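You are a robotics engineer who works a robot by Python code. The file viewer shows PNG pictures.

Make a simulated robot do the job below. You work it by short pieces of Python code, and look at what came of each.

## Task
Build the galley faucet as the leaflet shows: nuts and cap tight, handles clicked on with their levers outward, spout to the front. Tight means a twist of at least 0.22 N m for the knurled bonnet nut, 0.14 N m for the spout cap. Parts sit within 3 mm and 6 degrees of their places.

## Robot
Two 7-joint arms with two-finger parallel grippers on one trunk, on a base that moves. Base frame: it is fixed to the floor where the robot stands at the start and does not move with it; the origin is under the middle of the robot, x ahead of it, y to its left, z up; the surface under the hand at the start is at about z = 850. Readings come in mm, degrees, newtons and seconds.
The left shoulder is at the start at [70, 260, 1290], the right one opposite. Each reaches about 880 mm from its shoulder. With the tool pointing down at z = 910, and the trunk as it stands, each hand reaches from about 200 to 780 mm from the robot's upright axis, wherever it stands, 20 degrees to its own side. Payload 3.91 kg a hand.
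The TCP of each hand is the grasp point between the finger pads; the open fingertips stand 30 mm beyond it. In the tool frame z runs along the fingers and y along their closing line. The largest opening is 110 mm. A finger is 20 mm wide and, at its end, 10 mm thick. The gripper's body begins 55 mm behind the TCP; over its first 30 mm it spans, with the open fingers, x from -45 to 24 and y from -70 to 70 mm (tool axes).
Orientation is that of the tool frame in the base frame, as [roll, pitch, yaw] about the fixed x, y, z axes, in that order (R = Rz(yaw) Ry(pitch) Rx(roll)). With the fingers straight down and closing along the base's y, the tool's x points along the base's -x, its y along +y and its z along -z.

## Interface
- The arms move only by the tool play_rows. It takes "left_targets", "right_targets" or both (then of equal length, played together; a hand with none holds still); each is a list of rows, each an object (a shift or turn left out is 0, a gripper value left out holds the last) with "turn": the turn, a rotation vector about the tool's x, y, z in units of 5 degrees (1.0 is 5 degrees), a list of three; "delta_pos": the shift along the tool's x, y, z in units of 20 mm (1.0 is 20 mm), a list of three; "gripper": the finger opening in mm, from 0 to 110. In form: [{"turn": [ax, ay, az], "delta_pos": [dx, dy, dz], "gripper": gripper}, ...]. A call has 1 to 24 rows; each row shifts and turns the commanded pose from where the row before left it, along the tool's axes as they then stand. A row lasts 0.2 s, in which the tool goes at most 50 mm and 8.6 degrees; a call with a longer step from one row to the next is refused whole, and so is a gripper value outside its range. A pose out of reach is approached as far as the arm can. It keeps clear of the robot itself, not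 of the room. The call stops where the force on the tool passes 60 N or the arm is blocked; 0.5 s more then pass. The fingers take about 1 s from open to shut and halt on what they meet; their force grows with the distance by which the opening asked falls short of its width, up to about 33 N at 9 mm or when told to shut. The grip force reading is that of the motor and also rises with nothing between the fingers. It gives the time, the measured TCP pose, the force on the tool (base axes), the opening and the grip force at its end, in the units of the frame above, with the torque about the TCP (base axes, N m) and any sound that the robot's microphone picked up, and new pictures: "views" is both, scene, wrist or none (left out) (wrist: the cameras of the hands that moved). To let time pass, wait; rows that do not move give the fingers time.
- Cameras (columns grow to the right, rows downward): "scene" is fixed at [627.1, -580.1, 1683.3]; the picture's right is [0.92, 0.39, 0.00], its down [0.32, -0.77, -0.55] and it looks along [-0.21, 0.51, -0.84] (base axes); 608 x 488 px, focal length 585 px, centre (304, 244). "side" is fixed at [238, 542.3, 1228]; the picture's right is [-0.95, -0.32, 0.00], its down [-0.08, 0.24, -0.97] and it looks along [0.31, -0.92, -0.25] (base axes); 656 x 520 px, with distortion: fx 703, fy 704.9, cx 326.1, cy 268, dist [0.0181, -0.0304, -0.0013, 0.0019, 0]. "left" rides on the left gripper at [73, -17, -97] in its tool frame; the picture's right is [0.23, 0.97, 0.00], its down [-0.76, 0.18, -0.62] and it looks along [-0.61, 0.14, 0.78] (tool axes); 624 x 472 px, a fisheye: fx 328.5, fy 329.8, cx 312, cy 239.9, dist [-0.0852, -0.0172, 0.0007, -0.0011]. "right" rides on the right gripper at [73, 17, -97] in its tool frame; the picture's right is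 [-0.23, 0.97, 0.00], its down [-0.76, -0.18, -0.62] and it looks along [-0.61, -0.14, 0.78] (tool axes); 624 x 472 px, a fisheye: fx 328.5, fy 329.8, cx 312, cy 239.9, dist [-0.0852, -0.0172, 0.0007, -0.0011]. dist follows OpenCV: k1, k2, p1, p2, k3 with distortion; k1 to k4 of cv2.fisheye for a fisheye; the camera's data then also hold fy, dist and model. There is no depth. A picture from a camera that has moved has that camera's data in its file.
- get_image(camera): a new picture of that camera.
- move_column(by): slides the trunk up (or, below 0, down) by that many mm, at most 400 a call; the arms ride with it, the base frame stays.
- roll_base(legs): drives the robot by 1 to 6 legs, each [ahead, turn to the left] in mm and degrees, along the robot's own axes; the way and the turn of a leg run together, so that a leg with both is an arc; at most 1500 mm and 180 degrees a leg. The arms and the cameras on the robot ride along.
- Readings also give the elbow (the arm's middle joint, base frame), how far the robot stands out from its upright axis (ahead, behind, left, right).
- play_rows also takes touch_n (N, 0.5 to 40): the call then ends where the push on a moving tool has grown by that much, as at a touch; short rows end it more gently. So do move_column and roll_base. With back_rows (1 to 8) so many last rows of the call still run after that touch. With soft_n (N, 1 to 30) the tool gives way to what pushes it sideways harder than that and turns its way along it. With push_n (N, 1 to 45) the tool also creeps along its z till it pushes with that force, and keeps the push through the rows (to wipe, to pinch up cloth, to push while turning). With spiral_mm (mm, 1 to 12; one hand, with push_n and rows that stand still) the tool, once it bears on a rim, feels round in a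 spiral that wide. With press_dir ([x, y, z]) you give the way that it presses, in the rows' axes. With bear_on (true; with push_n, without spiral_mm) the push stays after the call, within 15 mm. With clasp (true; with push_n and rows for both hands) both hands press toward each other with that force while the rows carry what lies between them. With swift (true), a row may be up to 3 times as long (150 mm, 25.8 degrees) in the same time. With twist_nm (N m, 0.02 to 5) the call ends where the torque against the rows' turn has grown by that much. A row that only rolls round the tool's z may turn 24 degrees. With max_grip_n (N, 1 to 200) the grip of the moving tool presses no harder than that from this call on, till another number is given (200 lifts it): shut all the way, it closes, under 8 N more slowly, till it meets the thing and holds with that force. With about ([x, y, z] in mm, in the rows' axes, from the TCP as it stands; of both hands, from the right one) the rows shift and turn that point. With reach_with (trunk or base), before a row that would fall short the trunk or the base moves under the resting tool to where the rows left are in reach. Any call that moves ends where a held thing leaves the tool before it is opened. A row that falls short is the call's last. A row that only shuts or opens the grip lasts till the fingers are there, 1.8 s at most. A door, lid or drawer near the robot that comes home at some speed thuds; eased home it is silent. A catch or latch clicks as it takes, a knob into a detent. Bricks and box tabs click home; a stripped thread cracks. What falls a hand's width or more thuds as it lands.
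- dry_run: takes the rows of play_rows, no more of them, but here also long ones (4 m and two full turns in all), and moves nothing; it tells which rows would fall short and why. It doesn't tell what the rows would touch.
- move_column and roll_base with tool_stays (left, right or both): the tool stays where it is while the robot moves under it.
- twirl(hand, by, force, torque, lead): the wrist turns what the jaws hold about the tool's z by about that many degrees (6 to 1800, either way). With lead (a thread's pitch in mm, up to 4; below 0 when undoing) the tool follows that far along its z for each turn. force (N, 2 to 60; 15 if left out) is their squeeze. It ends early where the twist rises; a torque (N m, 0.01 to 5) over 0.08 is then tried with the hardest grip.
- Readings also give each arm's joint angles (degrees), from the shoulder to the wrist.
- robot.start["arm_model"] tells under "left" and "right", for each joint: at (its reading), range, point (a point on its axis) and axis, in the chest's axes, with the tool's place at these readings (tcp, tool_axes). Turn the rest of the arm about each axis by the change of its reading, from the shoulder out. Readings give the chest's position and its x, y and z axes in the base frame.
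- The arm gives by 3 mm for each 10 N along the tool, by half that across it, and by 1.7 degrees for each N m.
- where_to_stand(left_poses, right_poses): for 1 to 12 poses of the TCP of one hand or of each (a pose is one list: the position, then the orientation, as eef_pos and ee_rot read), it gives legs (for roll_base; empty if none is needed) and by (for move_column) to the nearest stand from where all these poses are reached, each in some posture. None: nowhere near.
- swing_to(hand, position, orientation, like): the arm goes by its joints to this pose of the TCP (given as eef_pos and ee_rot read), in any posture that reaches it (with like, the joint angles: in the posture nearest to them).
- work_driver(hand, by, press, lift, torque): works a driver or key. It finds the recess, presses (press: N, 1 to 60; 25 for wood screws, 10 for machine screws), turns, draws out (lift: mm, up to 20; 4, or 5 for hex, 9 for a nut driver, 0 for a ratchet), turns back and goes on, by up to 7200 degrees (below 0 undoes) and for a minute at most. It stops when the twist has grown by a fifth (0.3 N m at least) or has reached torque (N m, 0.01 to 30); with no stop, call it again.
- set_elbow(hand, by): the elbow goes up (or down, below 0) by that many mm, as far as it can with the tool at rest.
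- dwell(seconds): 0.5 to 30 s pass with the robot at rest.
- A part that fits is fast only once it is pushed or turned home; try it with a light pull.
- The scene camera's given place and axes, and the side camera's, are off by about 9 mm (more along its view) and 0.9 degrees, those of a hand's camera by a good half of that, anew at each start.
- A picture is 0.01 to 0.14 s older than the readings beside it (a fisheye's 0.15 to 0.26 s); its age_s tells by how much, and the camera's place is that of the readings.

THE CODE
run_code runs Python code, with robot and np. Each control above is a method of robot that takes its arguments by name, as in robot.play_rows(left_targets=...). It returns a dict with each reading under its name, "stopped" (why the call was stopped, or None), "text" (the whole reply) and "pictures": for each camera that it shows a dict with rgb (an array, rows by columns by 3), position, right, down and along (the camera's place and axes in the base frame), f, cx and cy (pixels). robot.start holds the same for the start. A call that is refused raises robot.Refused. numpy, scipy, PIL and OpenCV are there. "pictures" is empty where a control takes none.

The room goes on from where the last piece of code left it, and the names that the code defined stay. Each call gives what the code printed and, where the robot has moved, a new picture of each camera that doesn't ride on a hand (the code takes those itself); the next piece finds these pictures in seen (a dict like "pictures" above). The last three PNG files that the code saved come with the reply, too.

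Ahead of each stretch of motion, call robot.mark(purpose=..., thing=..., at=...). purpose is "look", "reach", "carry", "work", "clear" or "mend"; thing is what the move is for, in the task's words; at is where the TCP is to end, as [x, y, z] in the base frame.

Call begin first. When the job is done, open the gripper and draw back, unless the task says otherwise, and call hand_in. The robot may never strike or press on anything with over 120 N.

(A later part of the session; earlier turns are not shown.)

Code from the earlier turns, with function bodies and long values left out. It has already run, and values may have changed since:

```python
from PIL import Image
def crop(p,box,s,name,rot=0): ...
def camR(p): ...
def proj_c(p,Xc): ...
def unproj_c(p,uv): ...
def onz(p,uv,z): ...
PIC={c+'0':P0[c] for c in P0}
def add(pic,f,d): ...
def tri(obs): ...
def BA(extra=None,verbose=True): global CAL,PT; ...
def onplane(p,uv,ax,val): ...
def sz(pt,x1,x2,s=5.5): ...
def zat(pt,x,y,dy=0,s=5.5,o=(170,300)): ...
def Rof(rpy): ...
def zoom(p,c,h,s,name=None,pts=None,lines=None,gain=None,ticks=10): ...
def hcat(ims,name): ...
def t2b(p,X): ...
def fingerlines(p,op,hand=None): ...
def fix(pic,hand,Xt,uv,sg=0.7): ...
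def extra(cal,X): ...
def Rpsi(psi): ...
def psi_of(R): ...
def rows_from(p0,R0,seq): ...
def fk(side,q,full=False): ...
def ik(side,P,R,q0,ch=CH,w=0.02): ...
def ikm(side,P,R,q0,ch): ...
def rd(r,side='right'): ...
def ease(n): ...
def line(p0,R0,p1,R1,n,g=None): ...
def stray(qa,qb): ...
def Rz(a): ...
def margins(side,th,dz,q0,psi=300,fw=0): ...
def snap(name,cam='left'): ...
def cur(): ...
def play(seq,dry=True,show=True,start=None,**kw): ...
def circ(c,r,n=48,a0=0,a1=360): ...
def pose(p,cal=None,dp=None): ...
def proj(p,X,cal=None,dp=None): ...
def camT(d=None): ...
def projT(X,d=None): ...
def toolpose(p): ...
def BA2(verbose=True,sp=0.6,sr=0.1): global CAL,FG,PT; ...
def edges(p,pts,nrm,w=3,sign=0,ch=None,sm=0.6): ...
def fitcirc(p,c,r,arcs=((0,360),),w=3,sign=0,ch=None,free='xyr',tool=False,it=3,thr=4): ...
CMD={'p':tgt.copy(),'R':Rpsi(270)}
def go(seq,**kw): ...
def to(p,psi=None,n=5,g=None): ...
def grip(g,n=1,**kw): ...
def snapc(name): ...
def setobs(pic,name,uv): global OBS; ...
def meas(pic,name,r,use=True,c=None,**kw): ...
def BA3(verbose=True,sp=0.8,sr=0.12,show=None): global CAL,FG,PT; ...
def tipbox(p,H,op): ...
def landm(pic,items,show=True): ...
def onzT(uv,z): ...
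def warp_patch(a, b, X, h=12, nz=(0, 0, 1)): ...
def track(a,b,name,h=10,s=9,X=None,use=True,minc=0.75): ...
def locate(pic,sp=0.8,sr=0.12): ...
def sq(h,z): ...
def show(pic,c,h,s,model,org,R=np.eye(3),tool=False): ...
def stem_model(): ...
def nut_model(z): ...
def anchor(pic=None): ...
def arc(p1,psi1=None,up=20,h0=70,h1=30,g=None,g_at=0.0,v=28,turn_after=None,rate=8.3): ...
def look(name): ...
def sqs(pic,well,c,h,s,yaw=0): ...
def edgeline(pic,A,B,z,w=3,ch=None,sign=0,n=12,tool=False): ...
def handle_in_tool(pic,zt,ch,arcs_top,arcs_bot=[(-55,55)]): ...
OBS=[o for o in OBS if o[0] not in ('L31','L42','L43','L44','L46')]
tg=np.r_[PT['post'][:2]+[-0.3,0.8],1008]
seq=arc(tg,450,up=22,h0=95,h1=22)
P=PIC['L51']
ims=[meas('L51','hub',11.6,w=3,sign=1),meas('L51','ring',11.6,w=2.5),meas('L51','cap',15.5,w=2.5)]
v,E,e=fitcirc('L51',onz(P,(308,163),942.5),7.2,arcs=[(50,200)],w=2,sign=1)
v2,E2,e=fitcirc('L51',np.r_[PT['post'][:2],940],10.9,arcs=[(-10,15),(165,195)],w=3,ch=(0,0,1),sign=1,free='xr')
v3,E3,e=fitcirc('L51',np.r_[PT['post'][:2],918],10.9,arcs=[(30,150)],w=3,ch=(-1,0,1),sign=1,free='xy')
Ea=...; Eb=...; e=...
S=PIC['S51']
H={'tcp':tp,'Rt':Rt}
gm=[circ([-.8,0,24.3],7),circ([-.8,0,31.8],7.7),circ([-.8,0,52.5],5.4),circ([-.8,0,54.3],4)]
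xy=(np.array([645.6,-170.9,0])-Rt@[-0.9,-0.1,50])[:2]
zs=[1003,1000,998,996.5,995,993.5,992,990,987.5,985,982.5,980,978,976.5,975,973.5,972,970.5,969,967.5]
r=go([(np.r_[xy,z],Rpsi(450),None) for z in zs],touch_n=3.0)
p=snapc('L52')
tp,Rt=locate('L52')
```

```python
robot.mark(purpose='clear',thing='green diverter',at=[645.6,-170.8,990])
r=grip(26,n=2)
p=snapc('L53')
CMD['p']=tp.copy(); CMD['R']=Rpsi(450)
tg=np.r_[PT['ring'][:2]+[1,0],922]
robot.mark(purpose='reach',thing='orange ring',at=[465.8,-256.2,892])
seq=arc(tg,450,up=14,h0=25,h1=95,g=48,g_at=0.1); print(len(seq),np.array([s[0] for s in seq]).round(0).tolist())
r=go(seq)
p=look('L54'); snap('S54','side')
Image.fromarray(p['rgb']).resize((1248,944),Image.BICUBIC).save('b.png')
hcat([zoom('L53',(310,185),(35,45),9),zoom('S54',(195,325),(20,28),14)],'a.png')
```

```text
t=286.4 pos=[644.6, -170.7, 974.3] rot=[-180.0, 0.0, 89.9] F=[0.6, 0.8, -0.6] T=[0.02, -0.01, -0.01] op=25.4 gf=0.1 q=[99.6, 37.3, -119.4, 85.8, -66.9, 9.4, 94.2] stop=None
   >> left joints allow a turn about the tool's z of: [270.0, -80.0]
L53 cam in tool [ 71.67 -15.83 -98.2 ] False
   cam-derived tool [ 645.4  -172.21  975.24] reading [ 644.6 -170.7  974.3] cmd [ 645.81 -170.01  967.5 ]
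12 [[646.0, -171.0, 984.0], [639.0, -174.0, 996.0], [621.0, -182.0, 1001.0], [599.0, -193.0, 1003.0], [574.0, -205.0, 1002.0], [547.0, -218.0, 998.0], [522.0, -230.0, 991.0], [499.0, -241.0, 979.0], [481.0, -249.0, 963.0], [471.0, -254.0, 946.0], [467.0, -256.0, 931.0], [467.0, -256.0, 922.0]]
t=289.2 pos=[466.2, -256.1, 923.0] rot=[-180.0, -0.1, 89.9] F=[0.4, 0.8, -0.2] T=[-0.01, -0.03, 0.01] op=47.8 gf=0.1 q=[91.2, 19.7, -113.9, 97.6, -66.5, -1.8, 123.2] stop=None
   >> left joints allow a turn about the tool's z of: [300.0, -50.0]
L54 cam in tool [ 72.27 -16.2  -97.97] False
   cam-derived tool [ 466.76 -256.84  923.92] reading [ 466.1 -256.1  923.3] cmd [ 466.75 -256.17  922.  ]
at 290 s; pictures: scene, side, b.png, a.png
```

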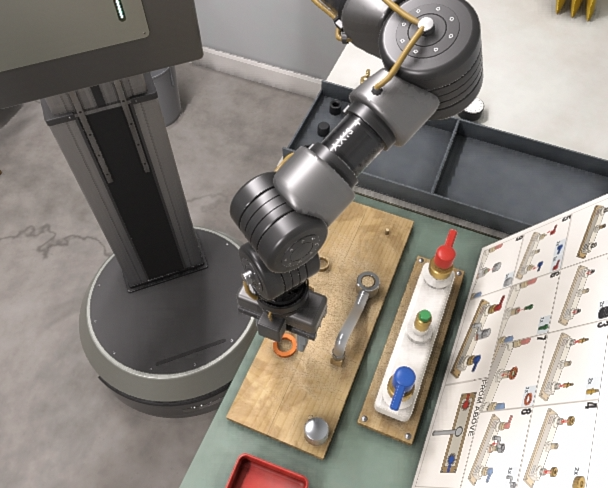

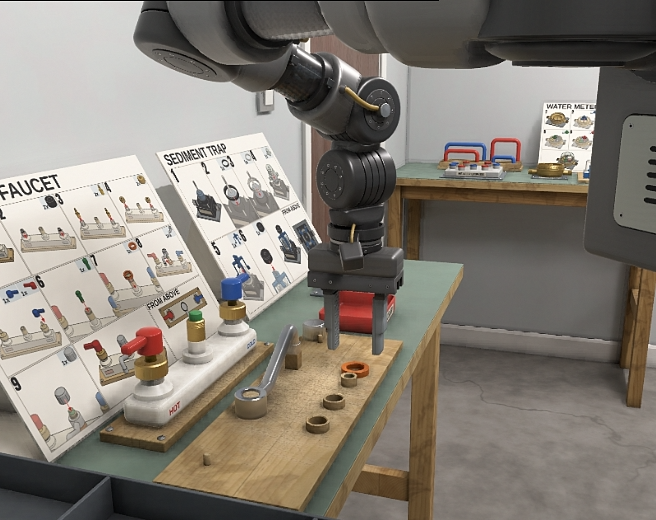

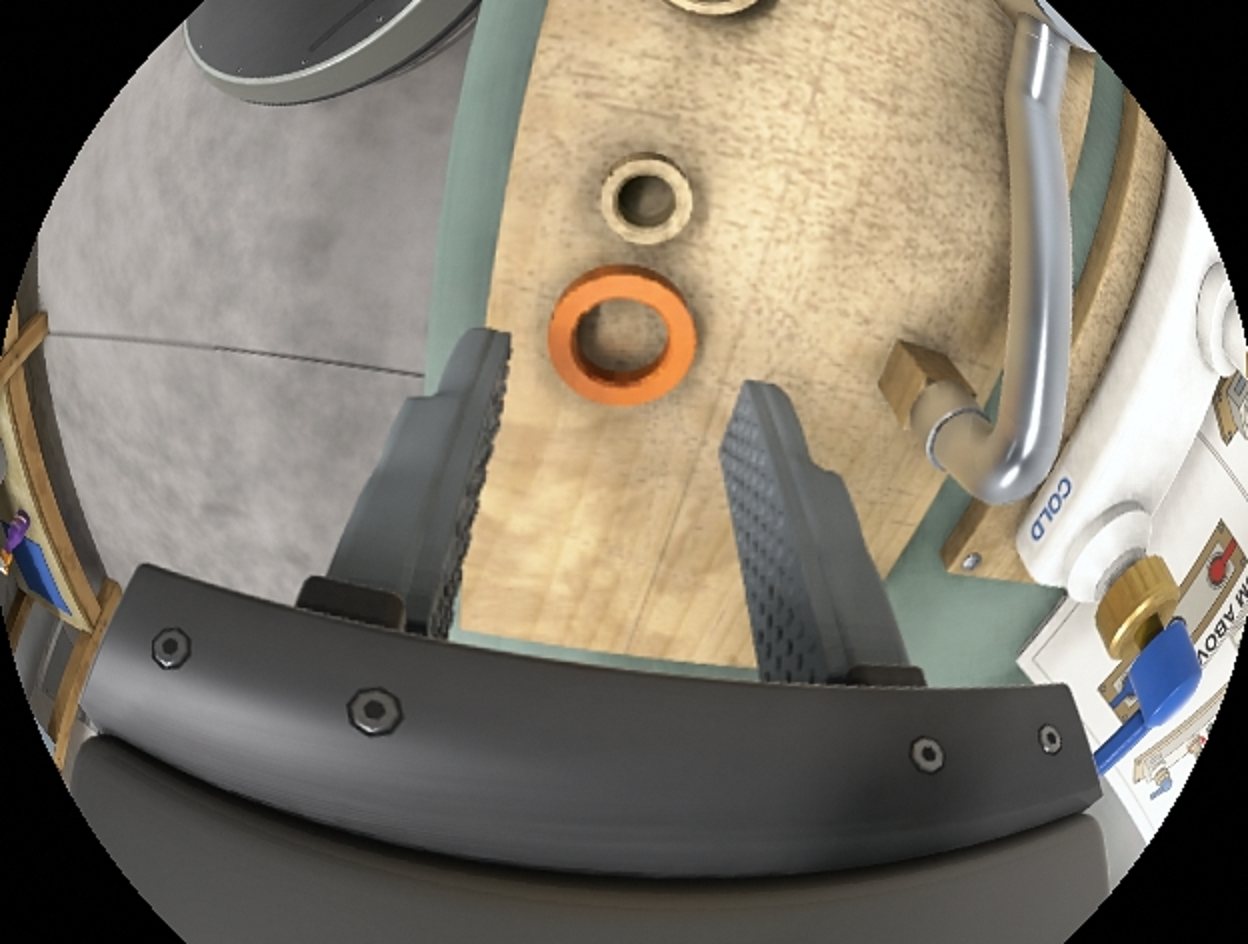

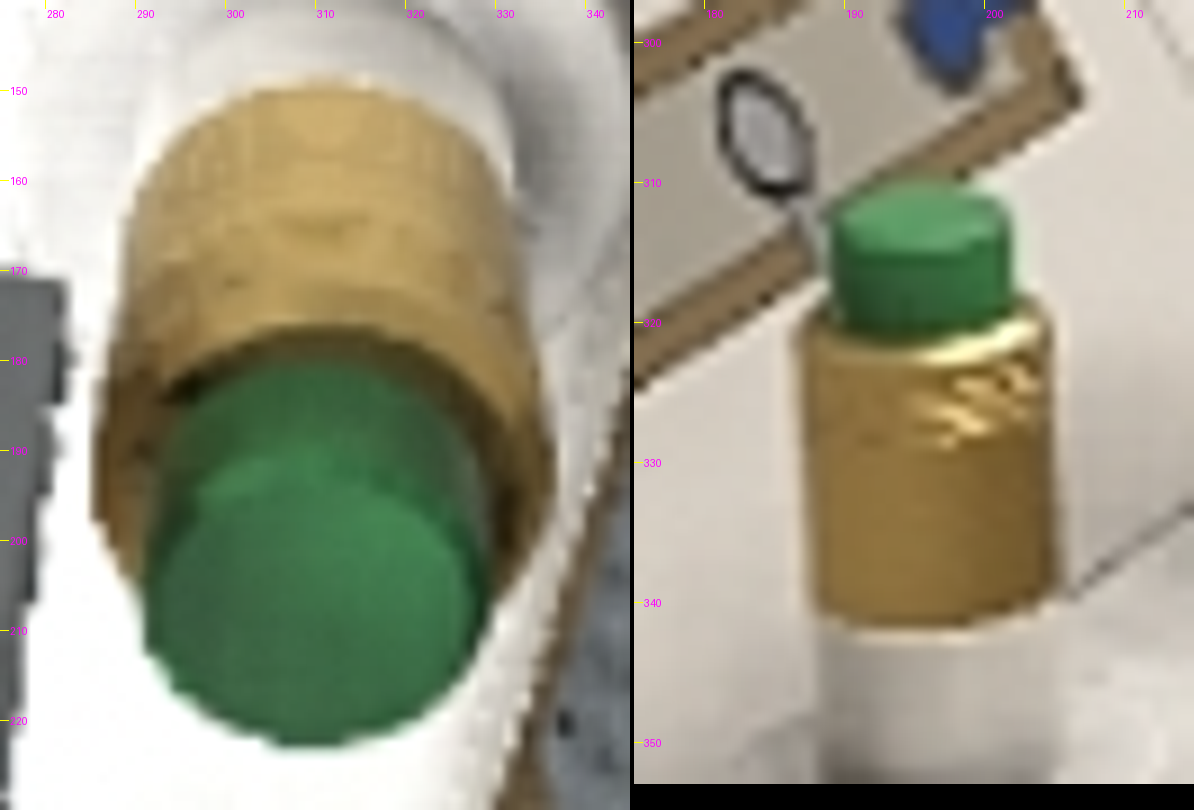

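```python
print(CMD)
from PIL import Image
Image.fromarray(PIC['L54']['rgb']).resize((1248,944)).save('L54.png')
```

```text
{'p': array([ 466.75, -256.17,  922.  ]), 'R': array([[ 0.,  1.,  0.],
       [ 1., -0.,  0.],
       [ 0.,  0., -1.]])}
at 290 s; pictures: L54.png
```

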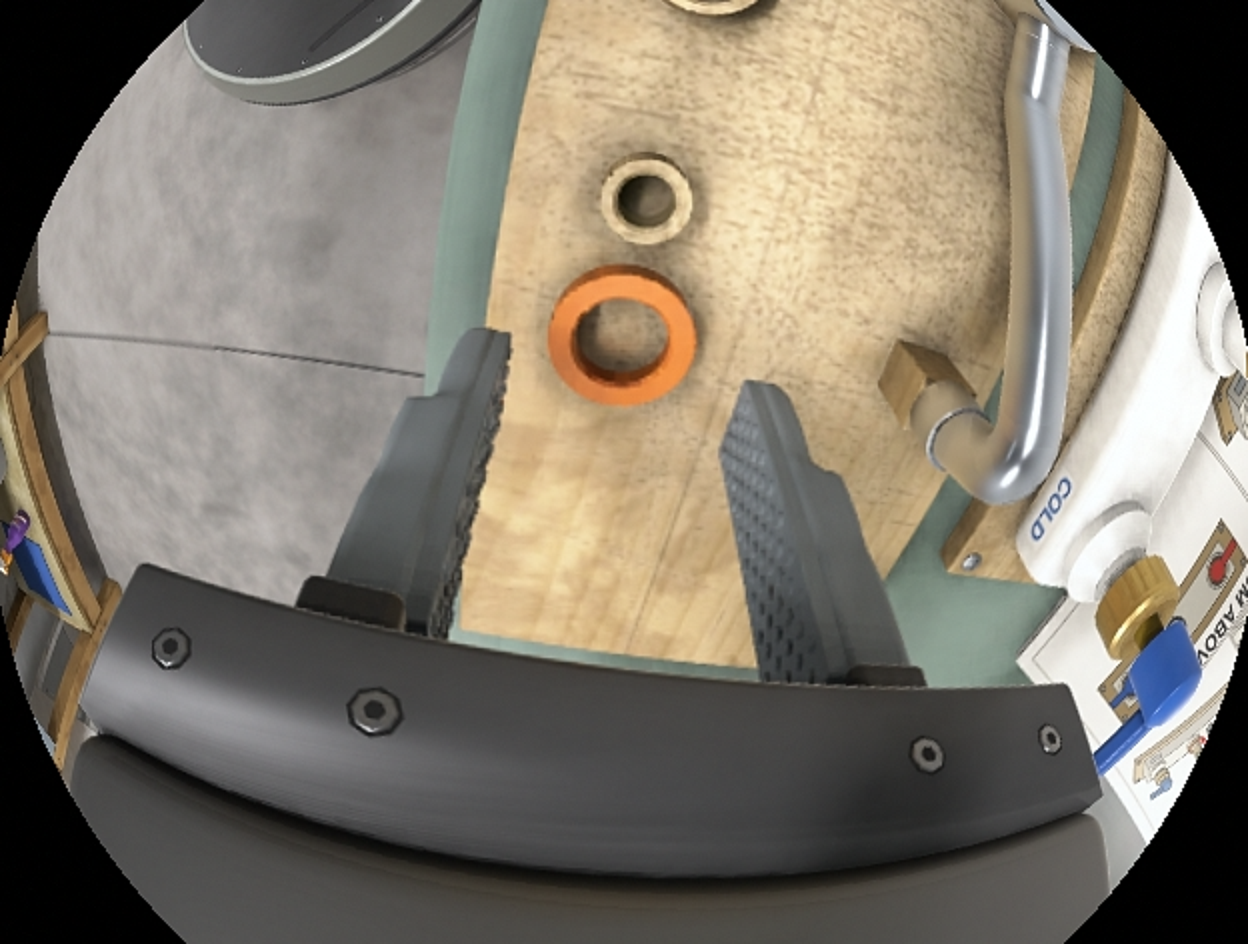

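```python
print(PT['ring'],PT['s_cf'],proj('L54',PT['ring']),proj('L54',PT['s_cf']))
print([o for o in OBS if o[1]=='ring'])
a=meas('L54','ring',11.6,use=False,w=4,sign=1)
b=meas('L54','ring',17.3,use=False,w=3,arcs=((170,370),))
c=zoom('L54',(485,281),12,14,ticks=5)
hcat([a,b,c],'z.png')
print(toolpose('L54'))
```

```text
[ 465.75 -256.17  867.38] [ 613.65 -313.35  860.67] [[309.59 168.34]] [[485.13 278.94]]
[('scene0', 'ring', array([285. , 344.5])), ('left0', 'ring', array([115.6,  74. ])), ('right0', 'ring', array([412.4, 114.2])), ('L1', 'ring', array([218.12,  78.62])), ('L9', 'ring', array([357.88,  42.98])), ('L11', 'ring', array([510.82, 209.44])), ('L14', 'ring', array([519.61, 228.4 ])), ('L15', 'ring', array([157.42, 131.24])), ('L22', 'ring', array([ 87.02, 128.11])), ('L27', 'ring', array([547.7, 302.7])), ('L30', 'ring', array([117.3, 271.2])), ('L34', 'ring', array([173.8 , 199.67])), ('L41', 'ring', array([260.91, 263.25])), ('L47', 'ring', array([99.1 , 87.65])), ('L49', 'ring', array([302.65, 212.56])), ('L50', 'ring', array([300.93, 243.33])), ('L51', 'ring', array([105.06, 187.16])), ('L52', 'ring', array([ 90.13, 206.17]))]
L54 ring [ 466.53 -257.16  867.38   11.96] 0.15 [310.72 170.4 ]
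L54 ring [ 469.41 -256.16  867.38   21.22] 0.17 [316.91 169.74]
(array([ 466.76, -256.84,  923.92]), array([[ 0.01,  1.  , -0.  ],
       [ 1.  , -0.01, -0.  ],
       [-0.  , -0.  , -1.  ]]))
at 290 s; pictures: z.png
```

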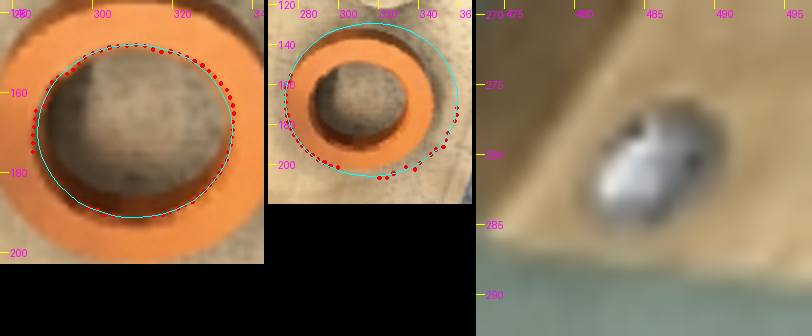

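```python
a=meas('L54','ring',12.0,use=False,w=3,sign=1,c=[466.5,-257.2,867.4],ch=[1,0,-1])
b=meas('L54','ring',17.6,use=False,w=3,c=[466.5,-257.2,867.4],arcs=((170,370),),ch=[1,0,-1],sign=-1)
hcat([a,b],'z.png')
```

```text
L54 ring [ 466.44 -257.55  867.4    11.74] 0.11 [310.38 171.06]
L54 ring [ 466.75 -257.79  867.4    18.29] 0.06 [310.89 171.59]
at 290 s; pictures: z.png
```

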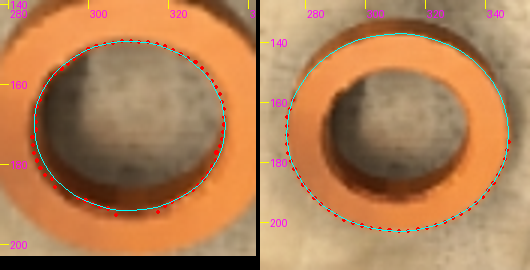

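```python
setobs('L54','ring',proj('L54',[466.6,-257.35,867.4])[0]); setobs('L54','s_cf',(485.1,280.6))
tp,Rt=locate('L54')
print(onz(PIC['L54'],proj('L54',PT['ring'])[0],867.4))
b=meas('L54','ring',17.6,use=False,w=3,arcs=((170,370),),ch=[1,0,-1],sign=-1)
print(Rt.T@(PT['ring']-tp))
```

```text
L54 tool [ 465.97 -255.99  923.46] [-179.83    0.05   89.78] sd [0.26 0.3  0.4 ] res [0.1 0. ]
[ 465.75 -256.17  867.4 ]
L54 ring [ 465.94 -256.63  867.38   18.23] 0.05 [310.9  171.59]
[-0.13 -0.06 56.08]
at 290 s; pictures: none, as the robot has not moved
```

```python
CMD['p']=tp.copy()
tg=np.array([465.85,-256.35,892.0])
robot.mark(purpose='reach',thing='orange ring',at=tg.tolist())
r=go(to(tg,450,n=5),touch_n=6); rd(r,'left')
if r['stopped'] is None:
    r=grip(30)
    look('L55')
    Image.fromarray(PIC['L55']['rgb']).resize((1248,944)).save('L55.png')
```

```text
t=291.5 pos=[467.0, -254.6, 892.9] rot=[-179.9, -0.1, 89.9] F=[-0.1, 1.2, 1.5] T=[0.05, -0.05, 0.01] op=47.8 gf=0.0 q=[87.7, 19.2, -114.9, 94.7, -64.5, -4.1, 120.9] stop=None
   >> left joints allow a turn about the tool's z of: [300.0, -50.0]
t=291.5 pos=[467.0, -254.6, 892.9] rot=[-179.9, -0.1, 89.9] F=[-0.1, 1.2, 1.5] T=[0.05, -0.05, 0.01] op=47.8 gf=0.0 q=[87.7, 19.2, -114.9, 94.7, -64.5, -4.1, 120.9] stop=None
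   >> left joints allow a turn about the tool's z of: [300.0, -50.0]
t=292.7 pos=[466.6, -254.3, 892.8] rot=[-180.0, -0.1, 89.8] F=[-0.5, 0.3, 1.2] T=[0.02, 0.0, 0.01] op=34.8 gf=16.4 q=[87.7, 19.2, -114.9, 94.9, -64.5, -4.2, 121.1] stop=None
   >> left joints allow a turn about the tool's z of: [300.0, -50.0]
L55 cam in tool [ 72.04 -16.33 -95.47] False
   cam-derived tool [ 467.09 -255.38  891.01] reading [ 466.6 -254.3  892.8] cmd [ 465.85 -256.35  892.  ]
at 293 s; pictures: scene, side, L55.png
```

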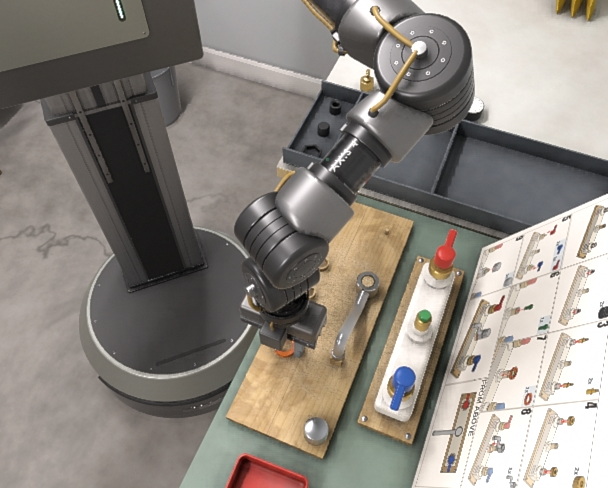

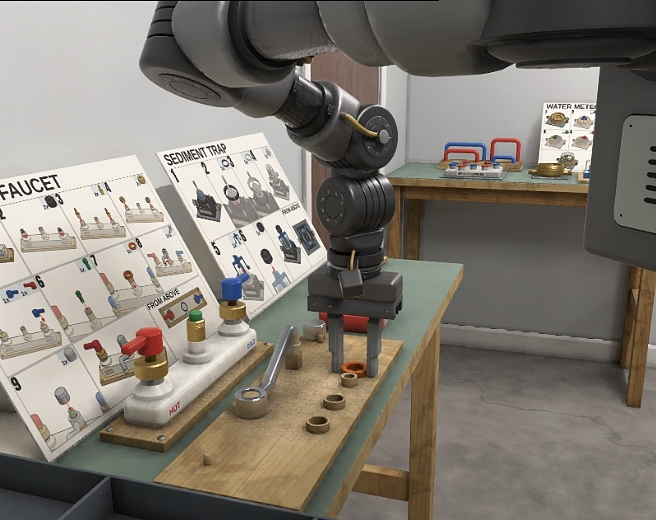

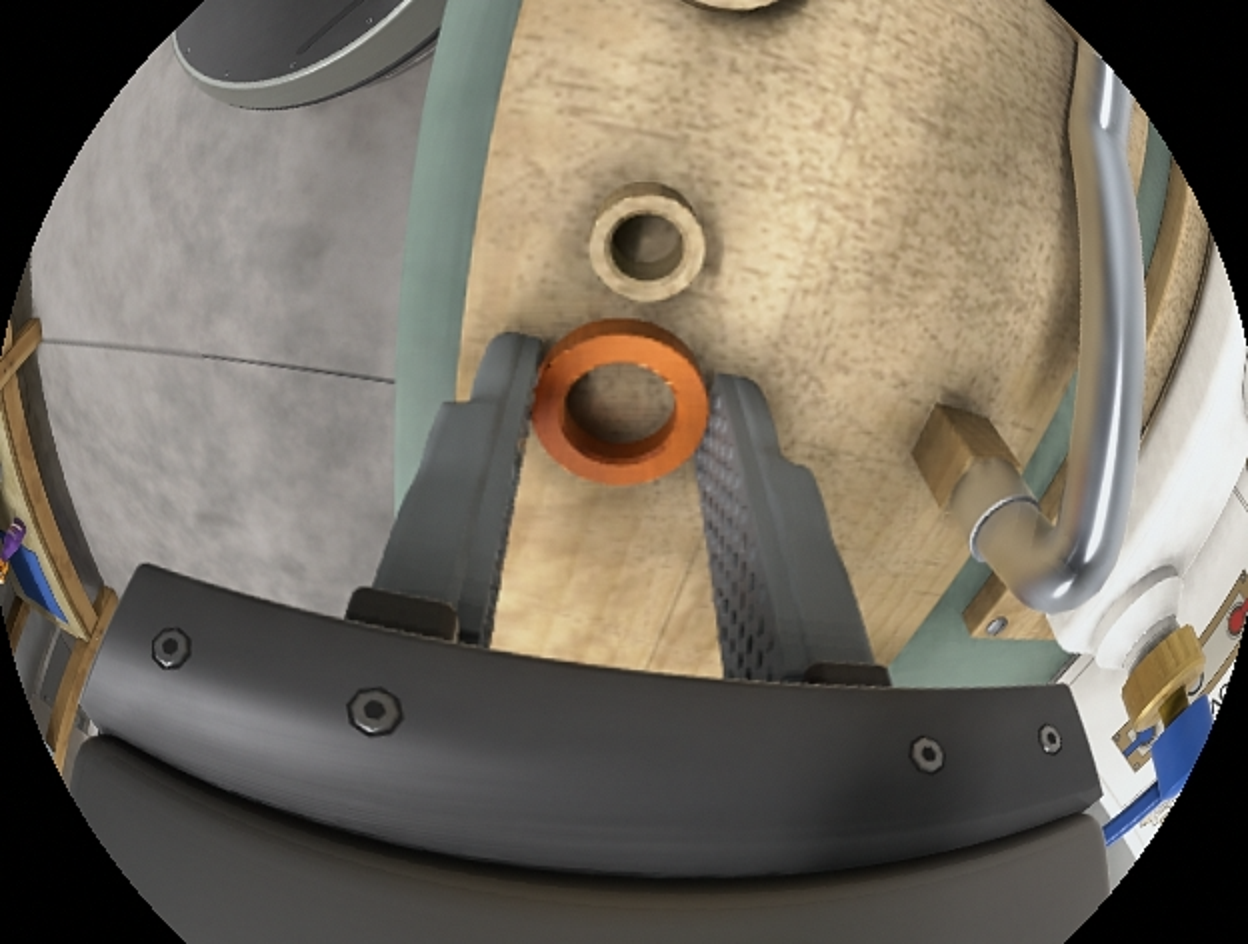

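```python
def heldcirc(pic,c,r,**kw):
    v,E,e=fitcirc(pic,c,r,tool=True,**kw); uv=projT(v[:3])[0]; print(pic,'held',v,round(e,2),uv)
    h=int(np.abs(E-uv).max()+12); s=max(2,int(200/h))
    return v,zoom(pic,uv,h,s,pts=E,lines=[projT(circ(v[:3],v[3]))],ticks=20)
v1,a=heldcirc('L55',[-1,0,24.8],11.8,w=4,ch=[1,0,-1],sign=1)
v2,b=heldcirc('L55',[-1,0,24.8],18.0,w=4,ch=[1,0,-1],sign=-1,arcs=((110,250),))
hcat([a,b],'z.png')
for p,R,g in arc([645.6,-170.9,990],450,up=15,h0=120,h1=25): print(p)
```

```text
L55 held [-1.12 -0.02 24.8  11.65] 0.08 [310.24 206.44]
L55 held [-1.66  0.   24.8  18.27] 0.06 [310.02 207.54]
[ 465.85 -256.35  902.02]
[ 466.41 -256.09  918.27]
[ 471.   -253.9   939.49]
[ 483.06 -248.17  962.2 ]
[ 503.24 -238.58  981.57]
[ 528.73 -226.46  995.1 ]
[ 556.13 -213.43 1002.95]
[ 582.77 -200.77 1006.17]
[ 606.65 -189.41 1005.79]
[ 626.2  -180.12 1002.67]
[ 640.03 -173.55  997.33]
[ 645.6 -170.9  990. ]
at 293 s; pictures: z.png
```

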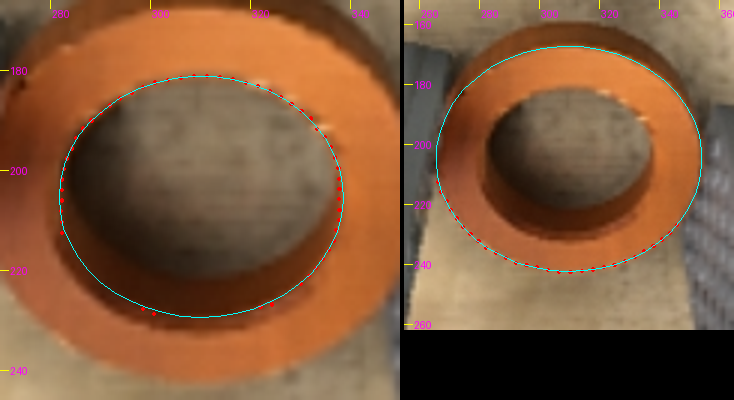

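```python
RING_T=np.array([-1.3,0,24.8])
tg=np.array([645.6,-169.6,989.0])
robot.mark(purpose='carry',thing='orange ring',at=[645.6,-169.6,932.5])
r=go(arc(tg,450,up=15,h0=120,h1=25)); rd(r,'left')
look('L56')
Image.fromarray(PIC['L56']['rgb']).resize((1248,944)).save('L56.png')
for k in ['s_hf','s_hb','s_cf','s_cb','hub','cap','post']: print(k,PT[k],proj('L56',PT[k]))
```

```text
t=296.1 pos=[645.7, -168.8, 988.8] rot=[-180.0, -0.1, 89.9] F=[0.1, -0.6, -0.6] T=[0.03, 0.01, -0.01] op=34.8 gf=16.8 q=[100.2, 38.1, -117.6, 86.6, -69.2, 9.4, 94.0] stop=None
   >> left joints allow a turn about the tool's z of: [270.0, -80.0]
t=296.1 pos=[645.7, -168.8, 988.8] rot=[-180.0, -0.1, 89.9] F=[0.1, -0.6, -0.6] T=[0.03, 0.01, -0.01] op=34.8 gf=16.8 q=[100.2, 38.1, -117.6, 86.6, -69.2, 9.4, 94.0] stop=None
   >> left joints allow a turn about the tool's z of: [270.0, -80.0]
L56 cam in tool [ 72.54 -15.83 -96.17] False
   cam-derived tool [ 646.69 -169.43  987.88] reading [ 645.6 -168.9  989. ] cmd [ 645.6 -169.6  989. ]
s_hf [613.7  -28.94 860.88] [[306.9 -54.9]]
s_hb [677.83 -29.37 860.8 ] [[401.31 -32.8 ]]
s_cf [ 613.65 -313.35  860.67] [[243.32 269.53]]
s_cb [ 677.98 -313.19  860.38] [[311.58 280.18]]
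hub [ 547.58 -113.06  884.02] [[172.35  38.49]]
cap [ 557.65 -358.4   883.3 ] [[183.5  307.32]]
post [ 645.67 -171.    941.75] [[308.1  182.28]]
at 297 s; pictures: scene, side, L56.png
```

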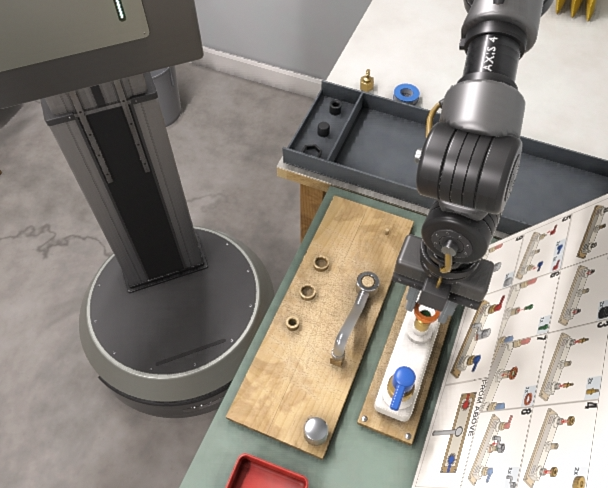

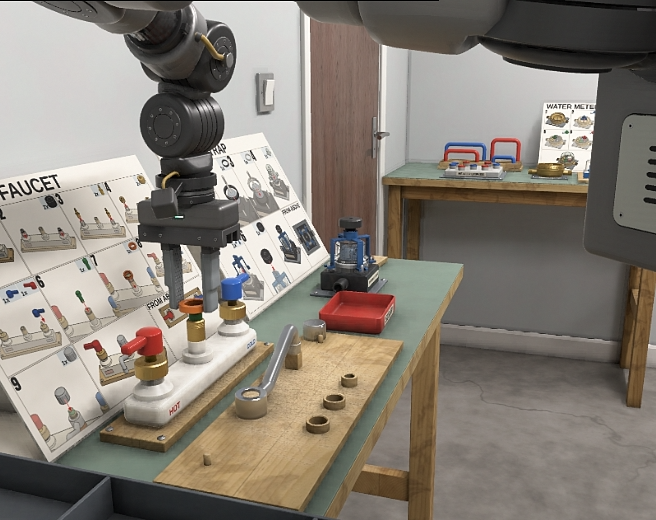

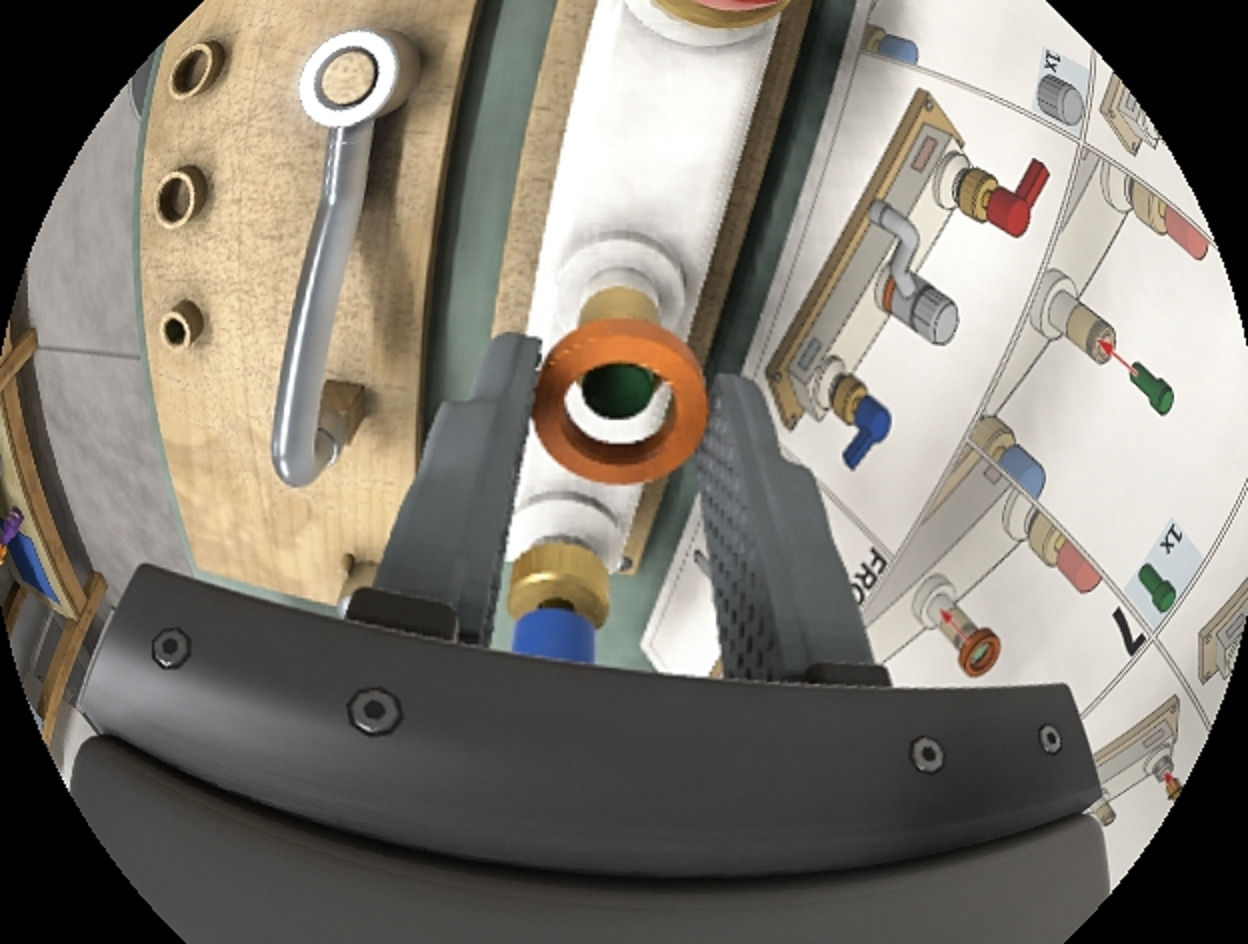

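```python
a=meas('L56','hub',11.6,w=3,sign=1,use=False)
b=zoom('L56',(312,282),10,14,ticks=5)
v,E,e=fitcirc('L56',[645.6,-170.9,918],11.0,arcs=((30,150),),w=3,ch=[1,0,-1],sign=-1,free='xy'); print(v,e)
c=zoom('L56',(310,175),55,5,pts=E,lines=[proj('L56',circ([645.6,-170.9,918],11)),proj('L56',circ([645.6,-170.9,950],7.75)),proj('L56',circ([645.6,-170.9,901],18.7))])
d=zoom('L56',(482,315),36,8)
hcat([a,b,c,d],'z.png')
```

```text
L56 hub [ 547.92 -113.48  884.02   11.59] 0.07 [172.7   39.06]
[ 646.46 -171.47  918.     11.  ] 0.05243275332498243
at 297 s; pictures: z.png
```

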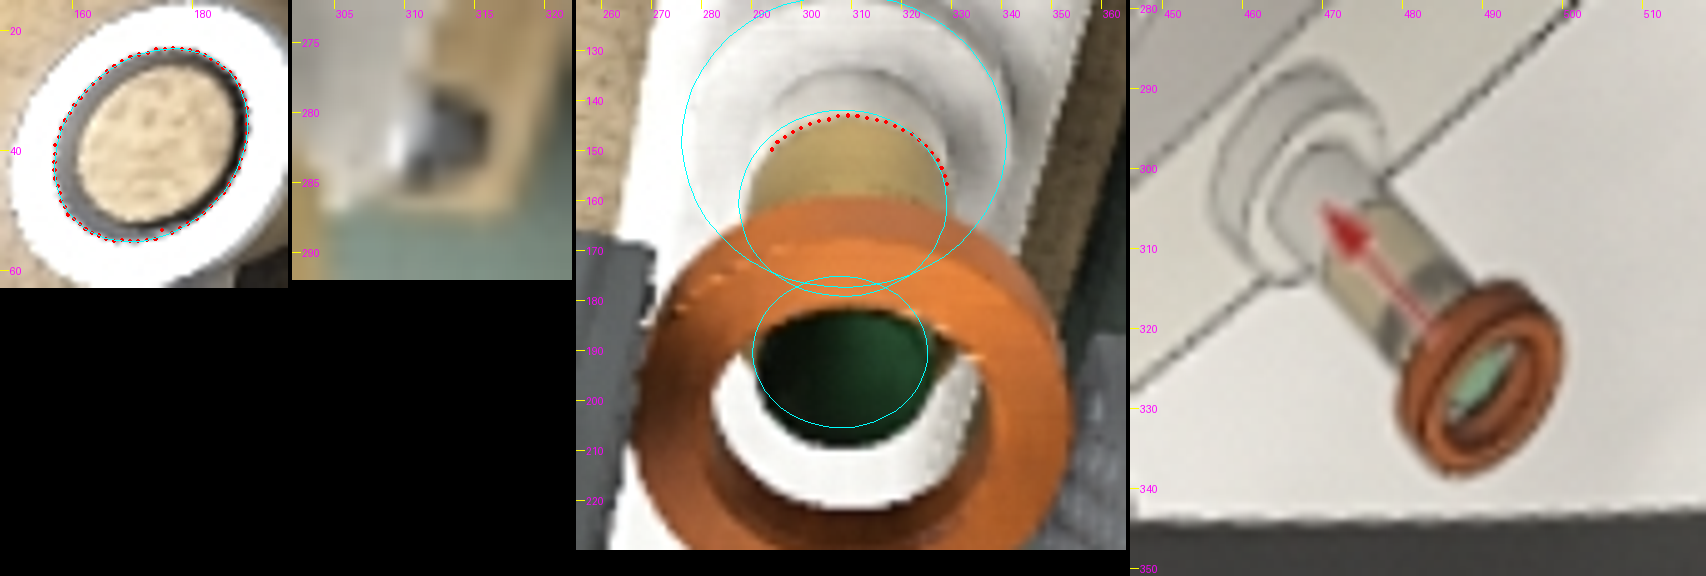

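```python
a=meas('L56','hub',11.6,w=3,sign=1,use=True)
setobs('L56','s_cb',(312.3,281.3))
PT['postfoot']=np.array([645.62,-170.92,918.0])
tp,Rt=locate('L56')
v,E,e=fitcirc('L56',[645.6,-170.9,918],11.0,arcs=((30,150),),w=3,ch=[1,0,-1],sign=-1,free='xy'); print(v,e)
v,E,e=fitcirc('L56',[645.6,-170.9,952],7.75,arcs=((190,350),),w=4,sign=1,free='xz'); print(v,e)
v,E,e=fitcirc('L56',v[:3],7.75,arcs=((190,350),),w=4,sign=1,free='xzr'); print(v,e)
print([k for k in PIC if not k.startswith('L')])
snap('side56','side')
ims=[zoom('side56',(195,325),40,8,lines=[proj('side56',circ([645.6,-170.9,z],r)) for z,r in [(950,7.75),(942.3,11),(918,11),(901,18.7)]]),zoom('side56',(195,325),40,8)]
hcat(ims,'z.png')
```

```text
L56 hub [ 547.92 -113.48  884.02   11.59] 0.07 [172.7   39.06]

 L56 tool [ 646.08 -169.12  987.47] [-179.98   -0.03   89.65] sd [0.37 0.34 0.41] res [0.2 0.3]
[ 645.83 -170.89  918.     11.  ] 0.049515970958292854
[ 645.46 -170.9   952.53    7.75] 0.0524203989106633
[ 645.46 -170.9   952.56    7.73] 0.05325942237101611
['scene0', 'side0', 'left0', 'right0', 'S5', 'C5', 'S6', 'S7', 'S11', 'S12', 'S13', 'S18', 'S19', 'S21', 'S24', 'S25', 'S27', 'C27', 'S30', 'S31', 'S32', 'S33', 'S34', 'S37', 'C37', 'S39', 'S40', 'S43', 'S44', 'S45', 'C45', 'S47', 'S48', 'S49', 'C49', 'S51', 'C51', 'S52', 'S54']
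at 297 s; pictures: z.png
```

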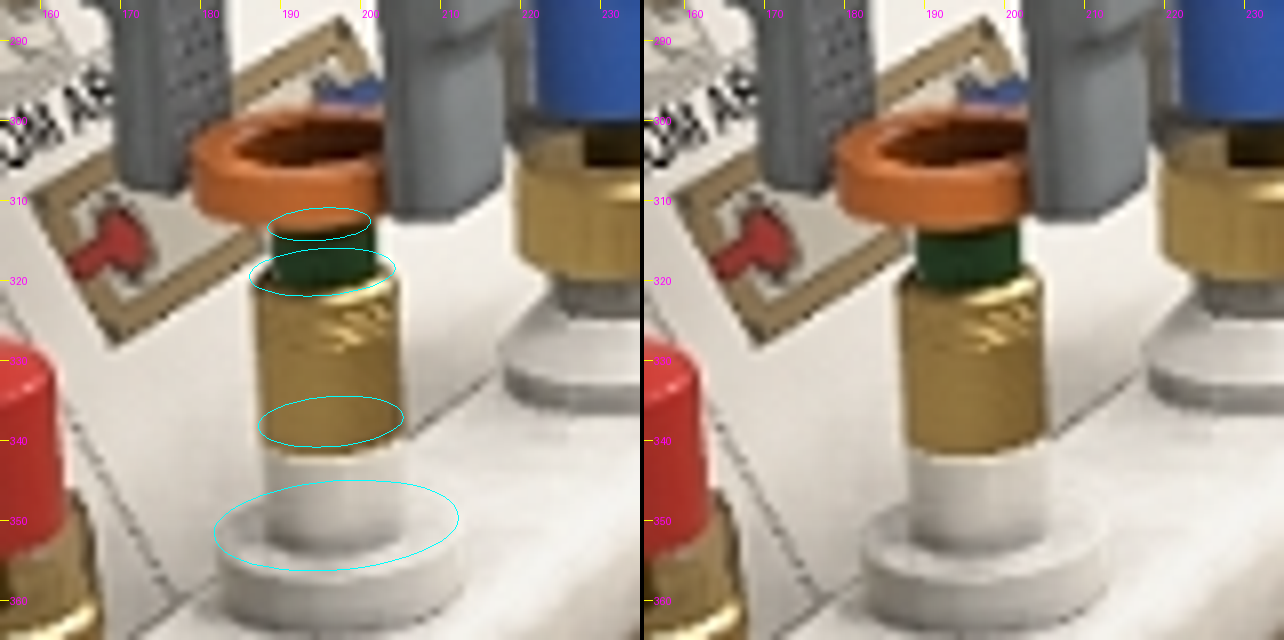

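```python
CMD['p']=tp.copy()
xy=[645.7,-169.7]
zs=[984,980,977,975,973,971,968,964,959,954,949,944,940,937,934.5,932.5,930.5,928.5]
seq=[(np.r_[xy,z],Rpsi(450),None) for z in zs]
r=go(seq,touch_n=5); rd(r,'left')
look('L57')
Image.fromarray(PIC['L57']['rgb']).resize((1248,944)).save('L57.png')
snap('S57','side'); zoom('S57',(195,335),40,8,name='z.png')
```

```text
t=301.0 pos=[644.7, -169.6, 931.6] rot=[-180.0, -0.1, 89.9] F=[0.3, 0.6, 0.5] T=[0.02, -0.05, 0.01] op=34.8 gf=16.7 q=[95.1, 36.6, -120.3, 83.4, -63.3, 7.2, 93.3] stop=stopped in row 18 (left hand): the force on the tool changed by as much as was asked; the commanded pose now lies on the row's line, as far along as the tool got
   >> left joints allow a turn about the tool's z of: [270.0, -80.0]
   >> stopped in row 18 (left hand): the force on the tool changed by as much as was asked; the commanded pose now lies on the row's line, as far along as the tool got
t=301.0 pos=[644.7, -169.6, 931.6] rot=[-180.0, -0.1, 89.9] F=[0.3, 0.6, 0.5] T=[0.02, -0.05, 0.01] op=34.8 gf=16.7 q=[95.1, 36.6, -120.3, 83.4, -63.3, 7.2, 93.3] stop=stopped in row 18 (left hand): the force on the tool changed by as much as was asked; the commanded pose now lies on the row's line, as far along as the tool got
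   >> left joints allow a turn about the tool's z of: [270.0, -80.0]
   >> stopped in row 18 (left hand): the force on the tool changed by as much as was asked; the commanded pose now lies on the row's line, as far along as the tool got
L57 cam in tool [ 72.55 -15.53 -99.17] False
   cam-derived tool [ 646.17 -170.2   933.55] reading [ 644.7 -169.6  931.6] cmd [ 645.7 -169.7  928.5]
at 301 s; pictures: scene, side, L57.png, z.png
```

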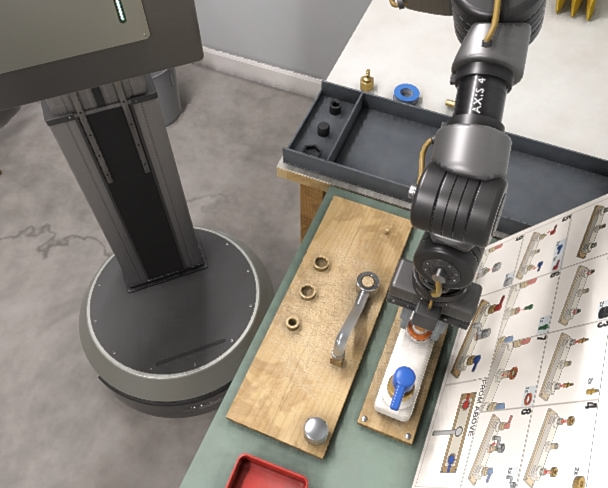

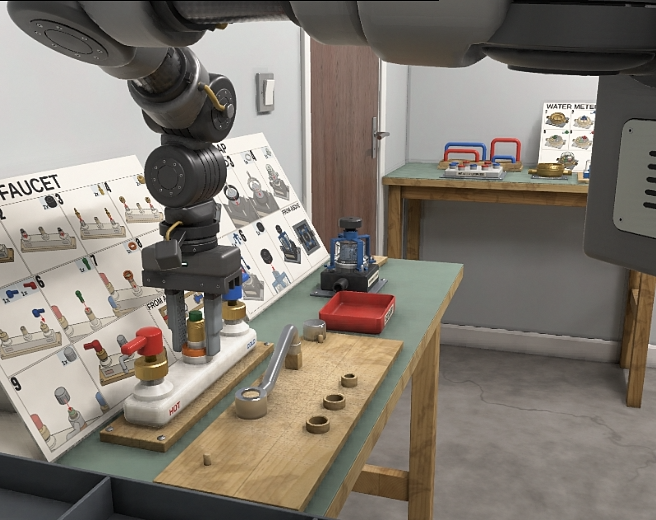

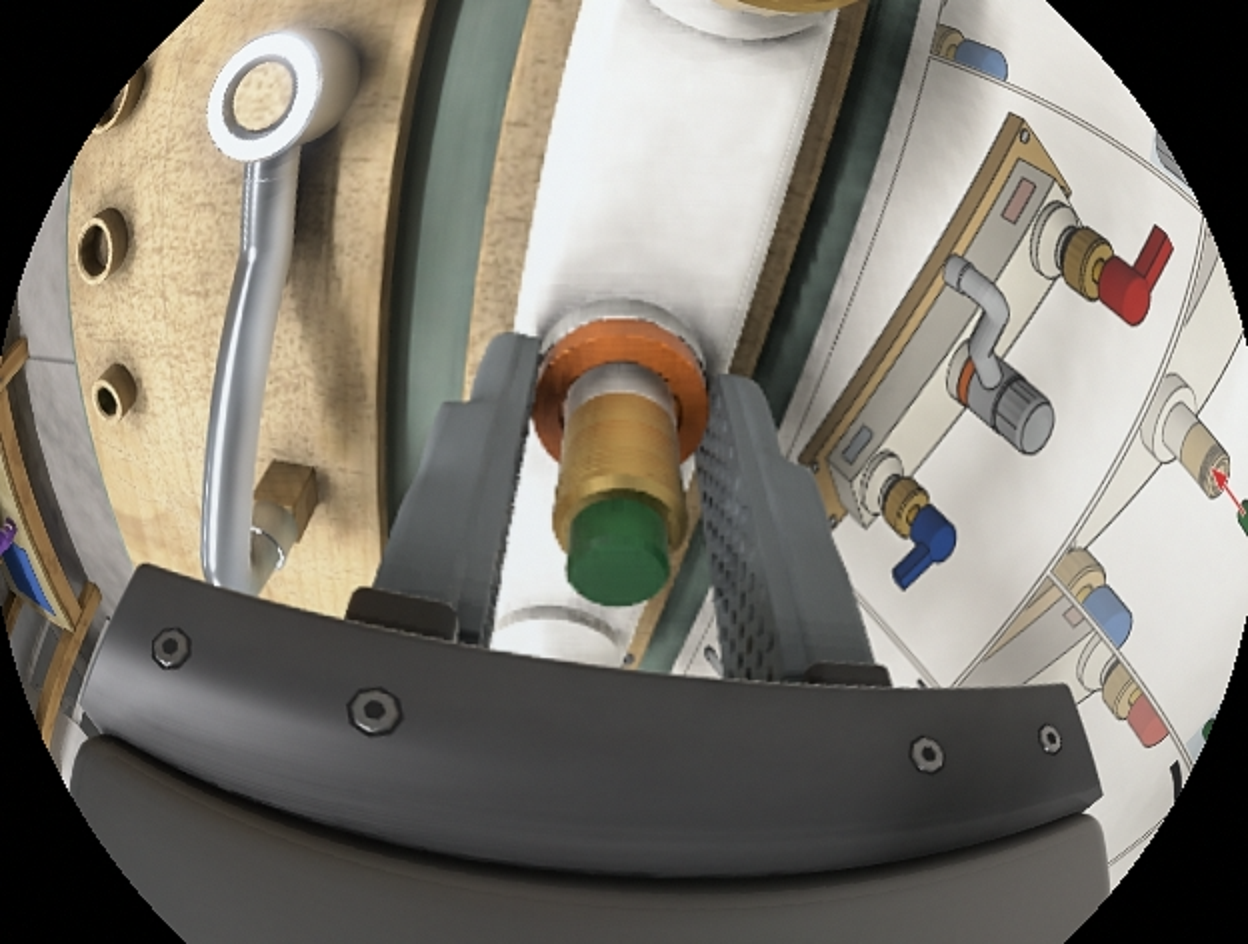

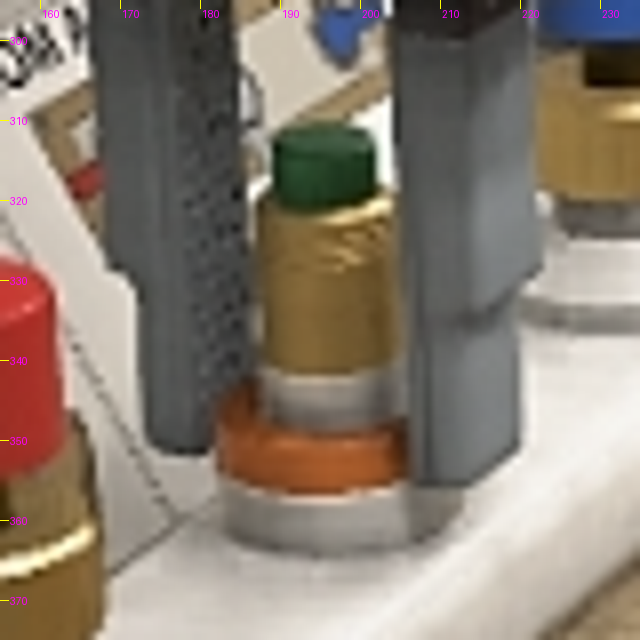

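```python
a=meas('L57','hub',11.6,w=3,sign=1,use=True)
print(proj('L57',PT['s_cb']))
b=zoom('L57',(315,330),10,14,ticks=5)
c=zoom('L57',(130,180),(45,125),4,ticks=20)
d=zoom('L56',(165,150),(45,125),4,ticks=20)
e=zoom('L54',(505,130),(65,125),4,ticks=20)
hcat([a,b,c,d,e],'z.png')
```

```text
L57 hub [ 546.44 -113.7   884.02   11.78] 0.08 [128.97  48.54]
[[312.35 326.09]]
at 301 s; pictures: z.png
```

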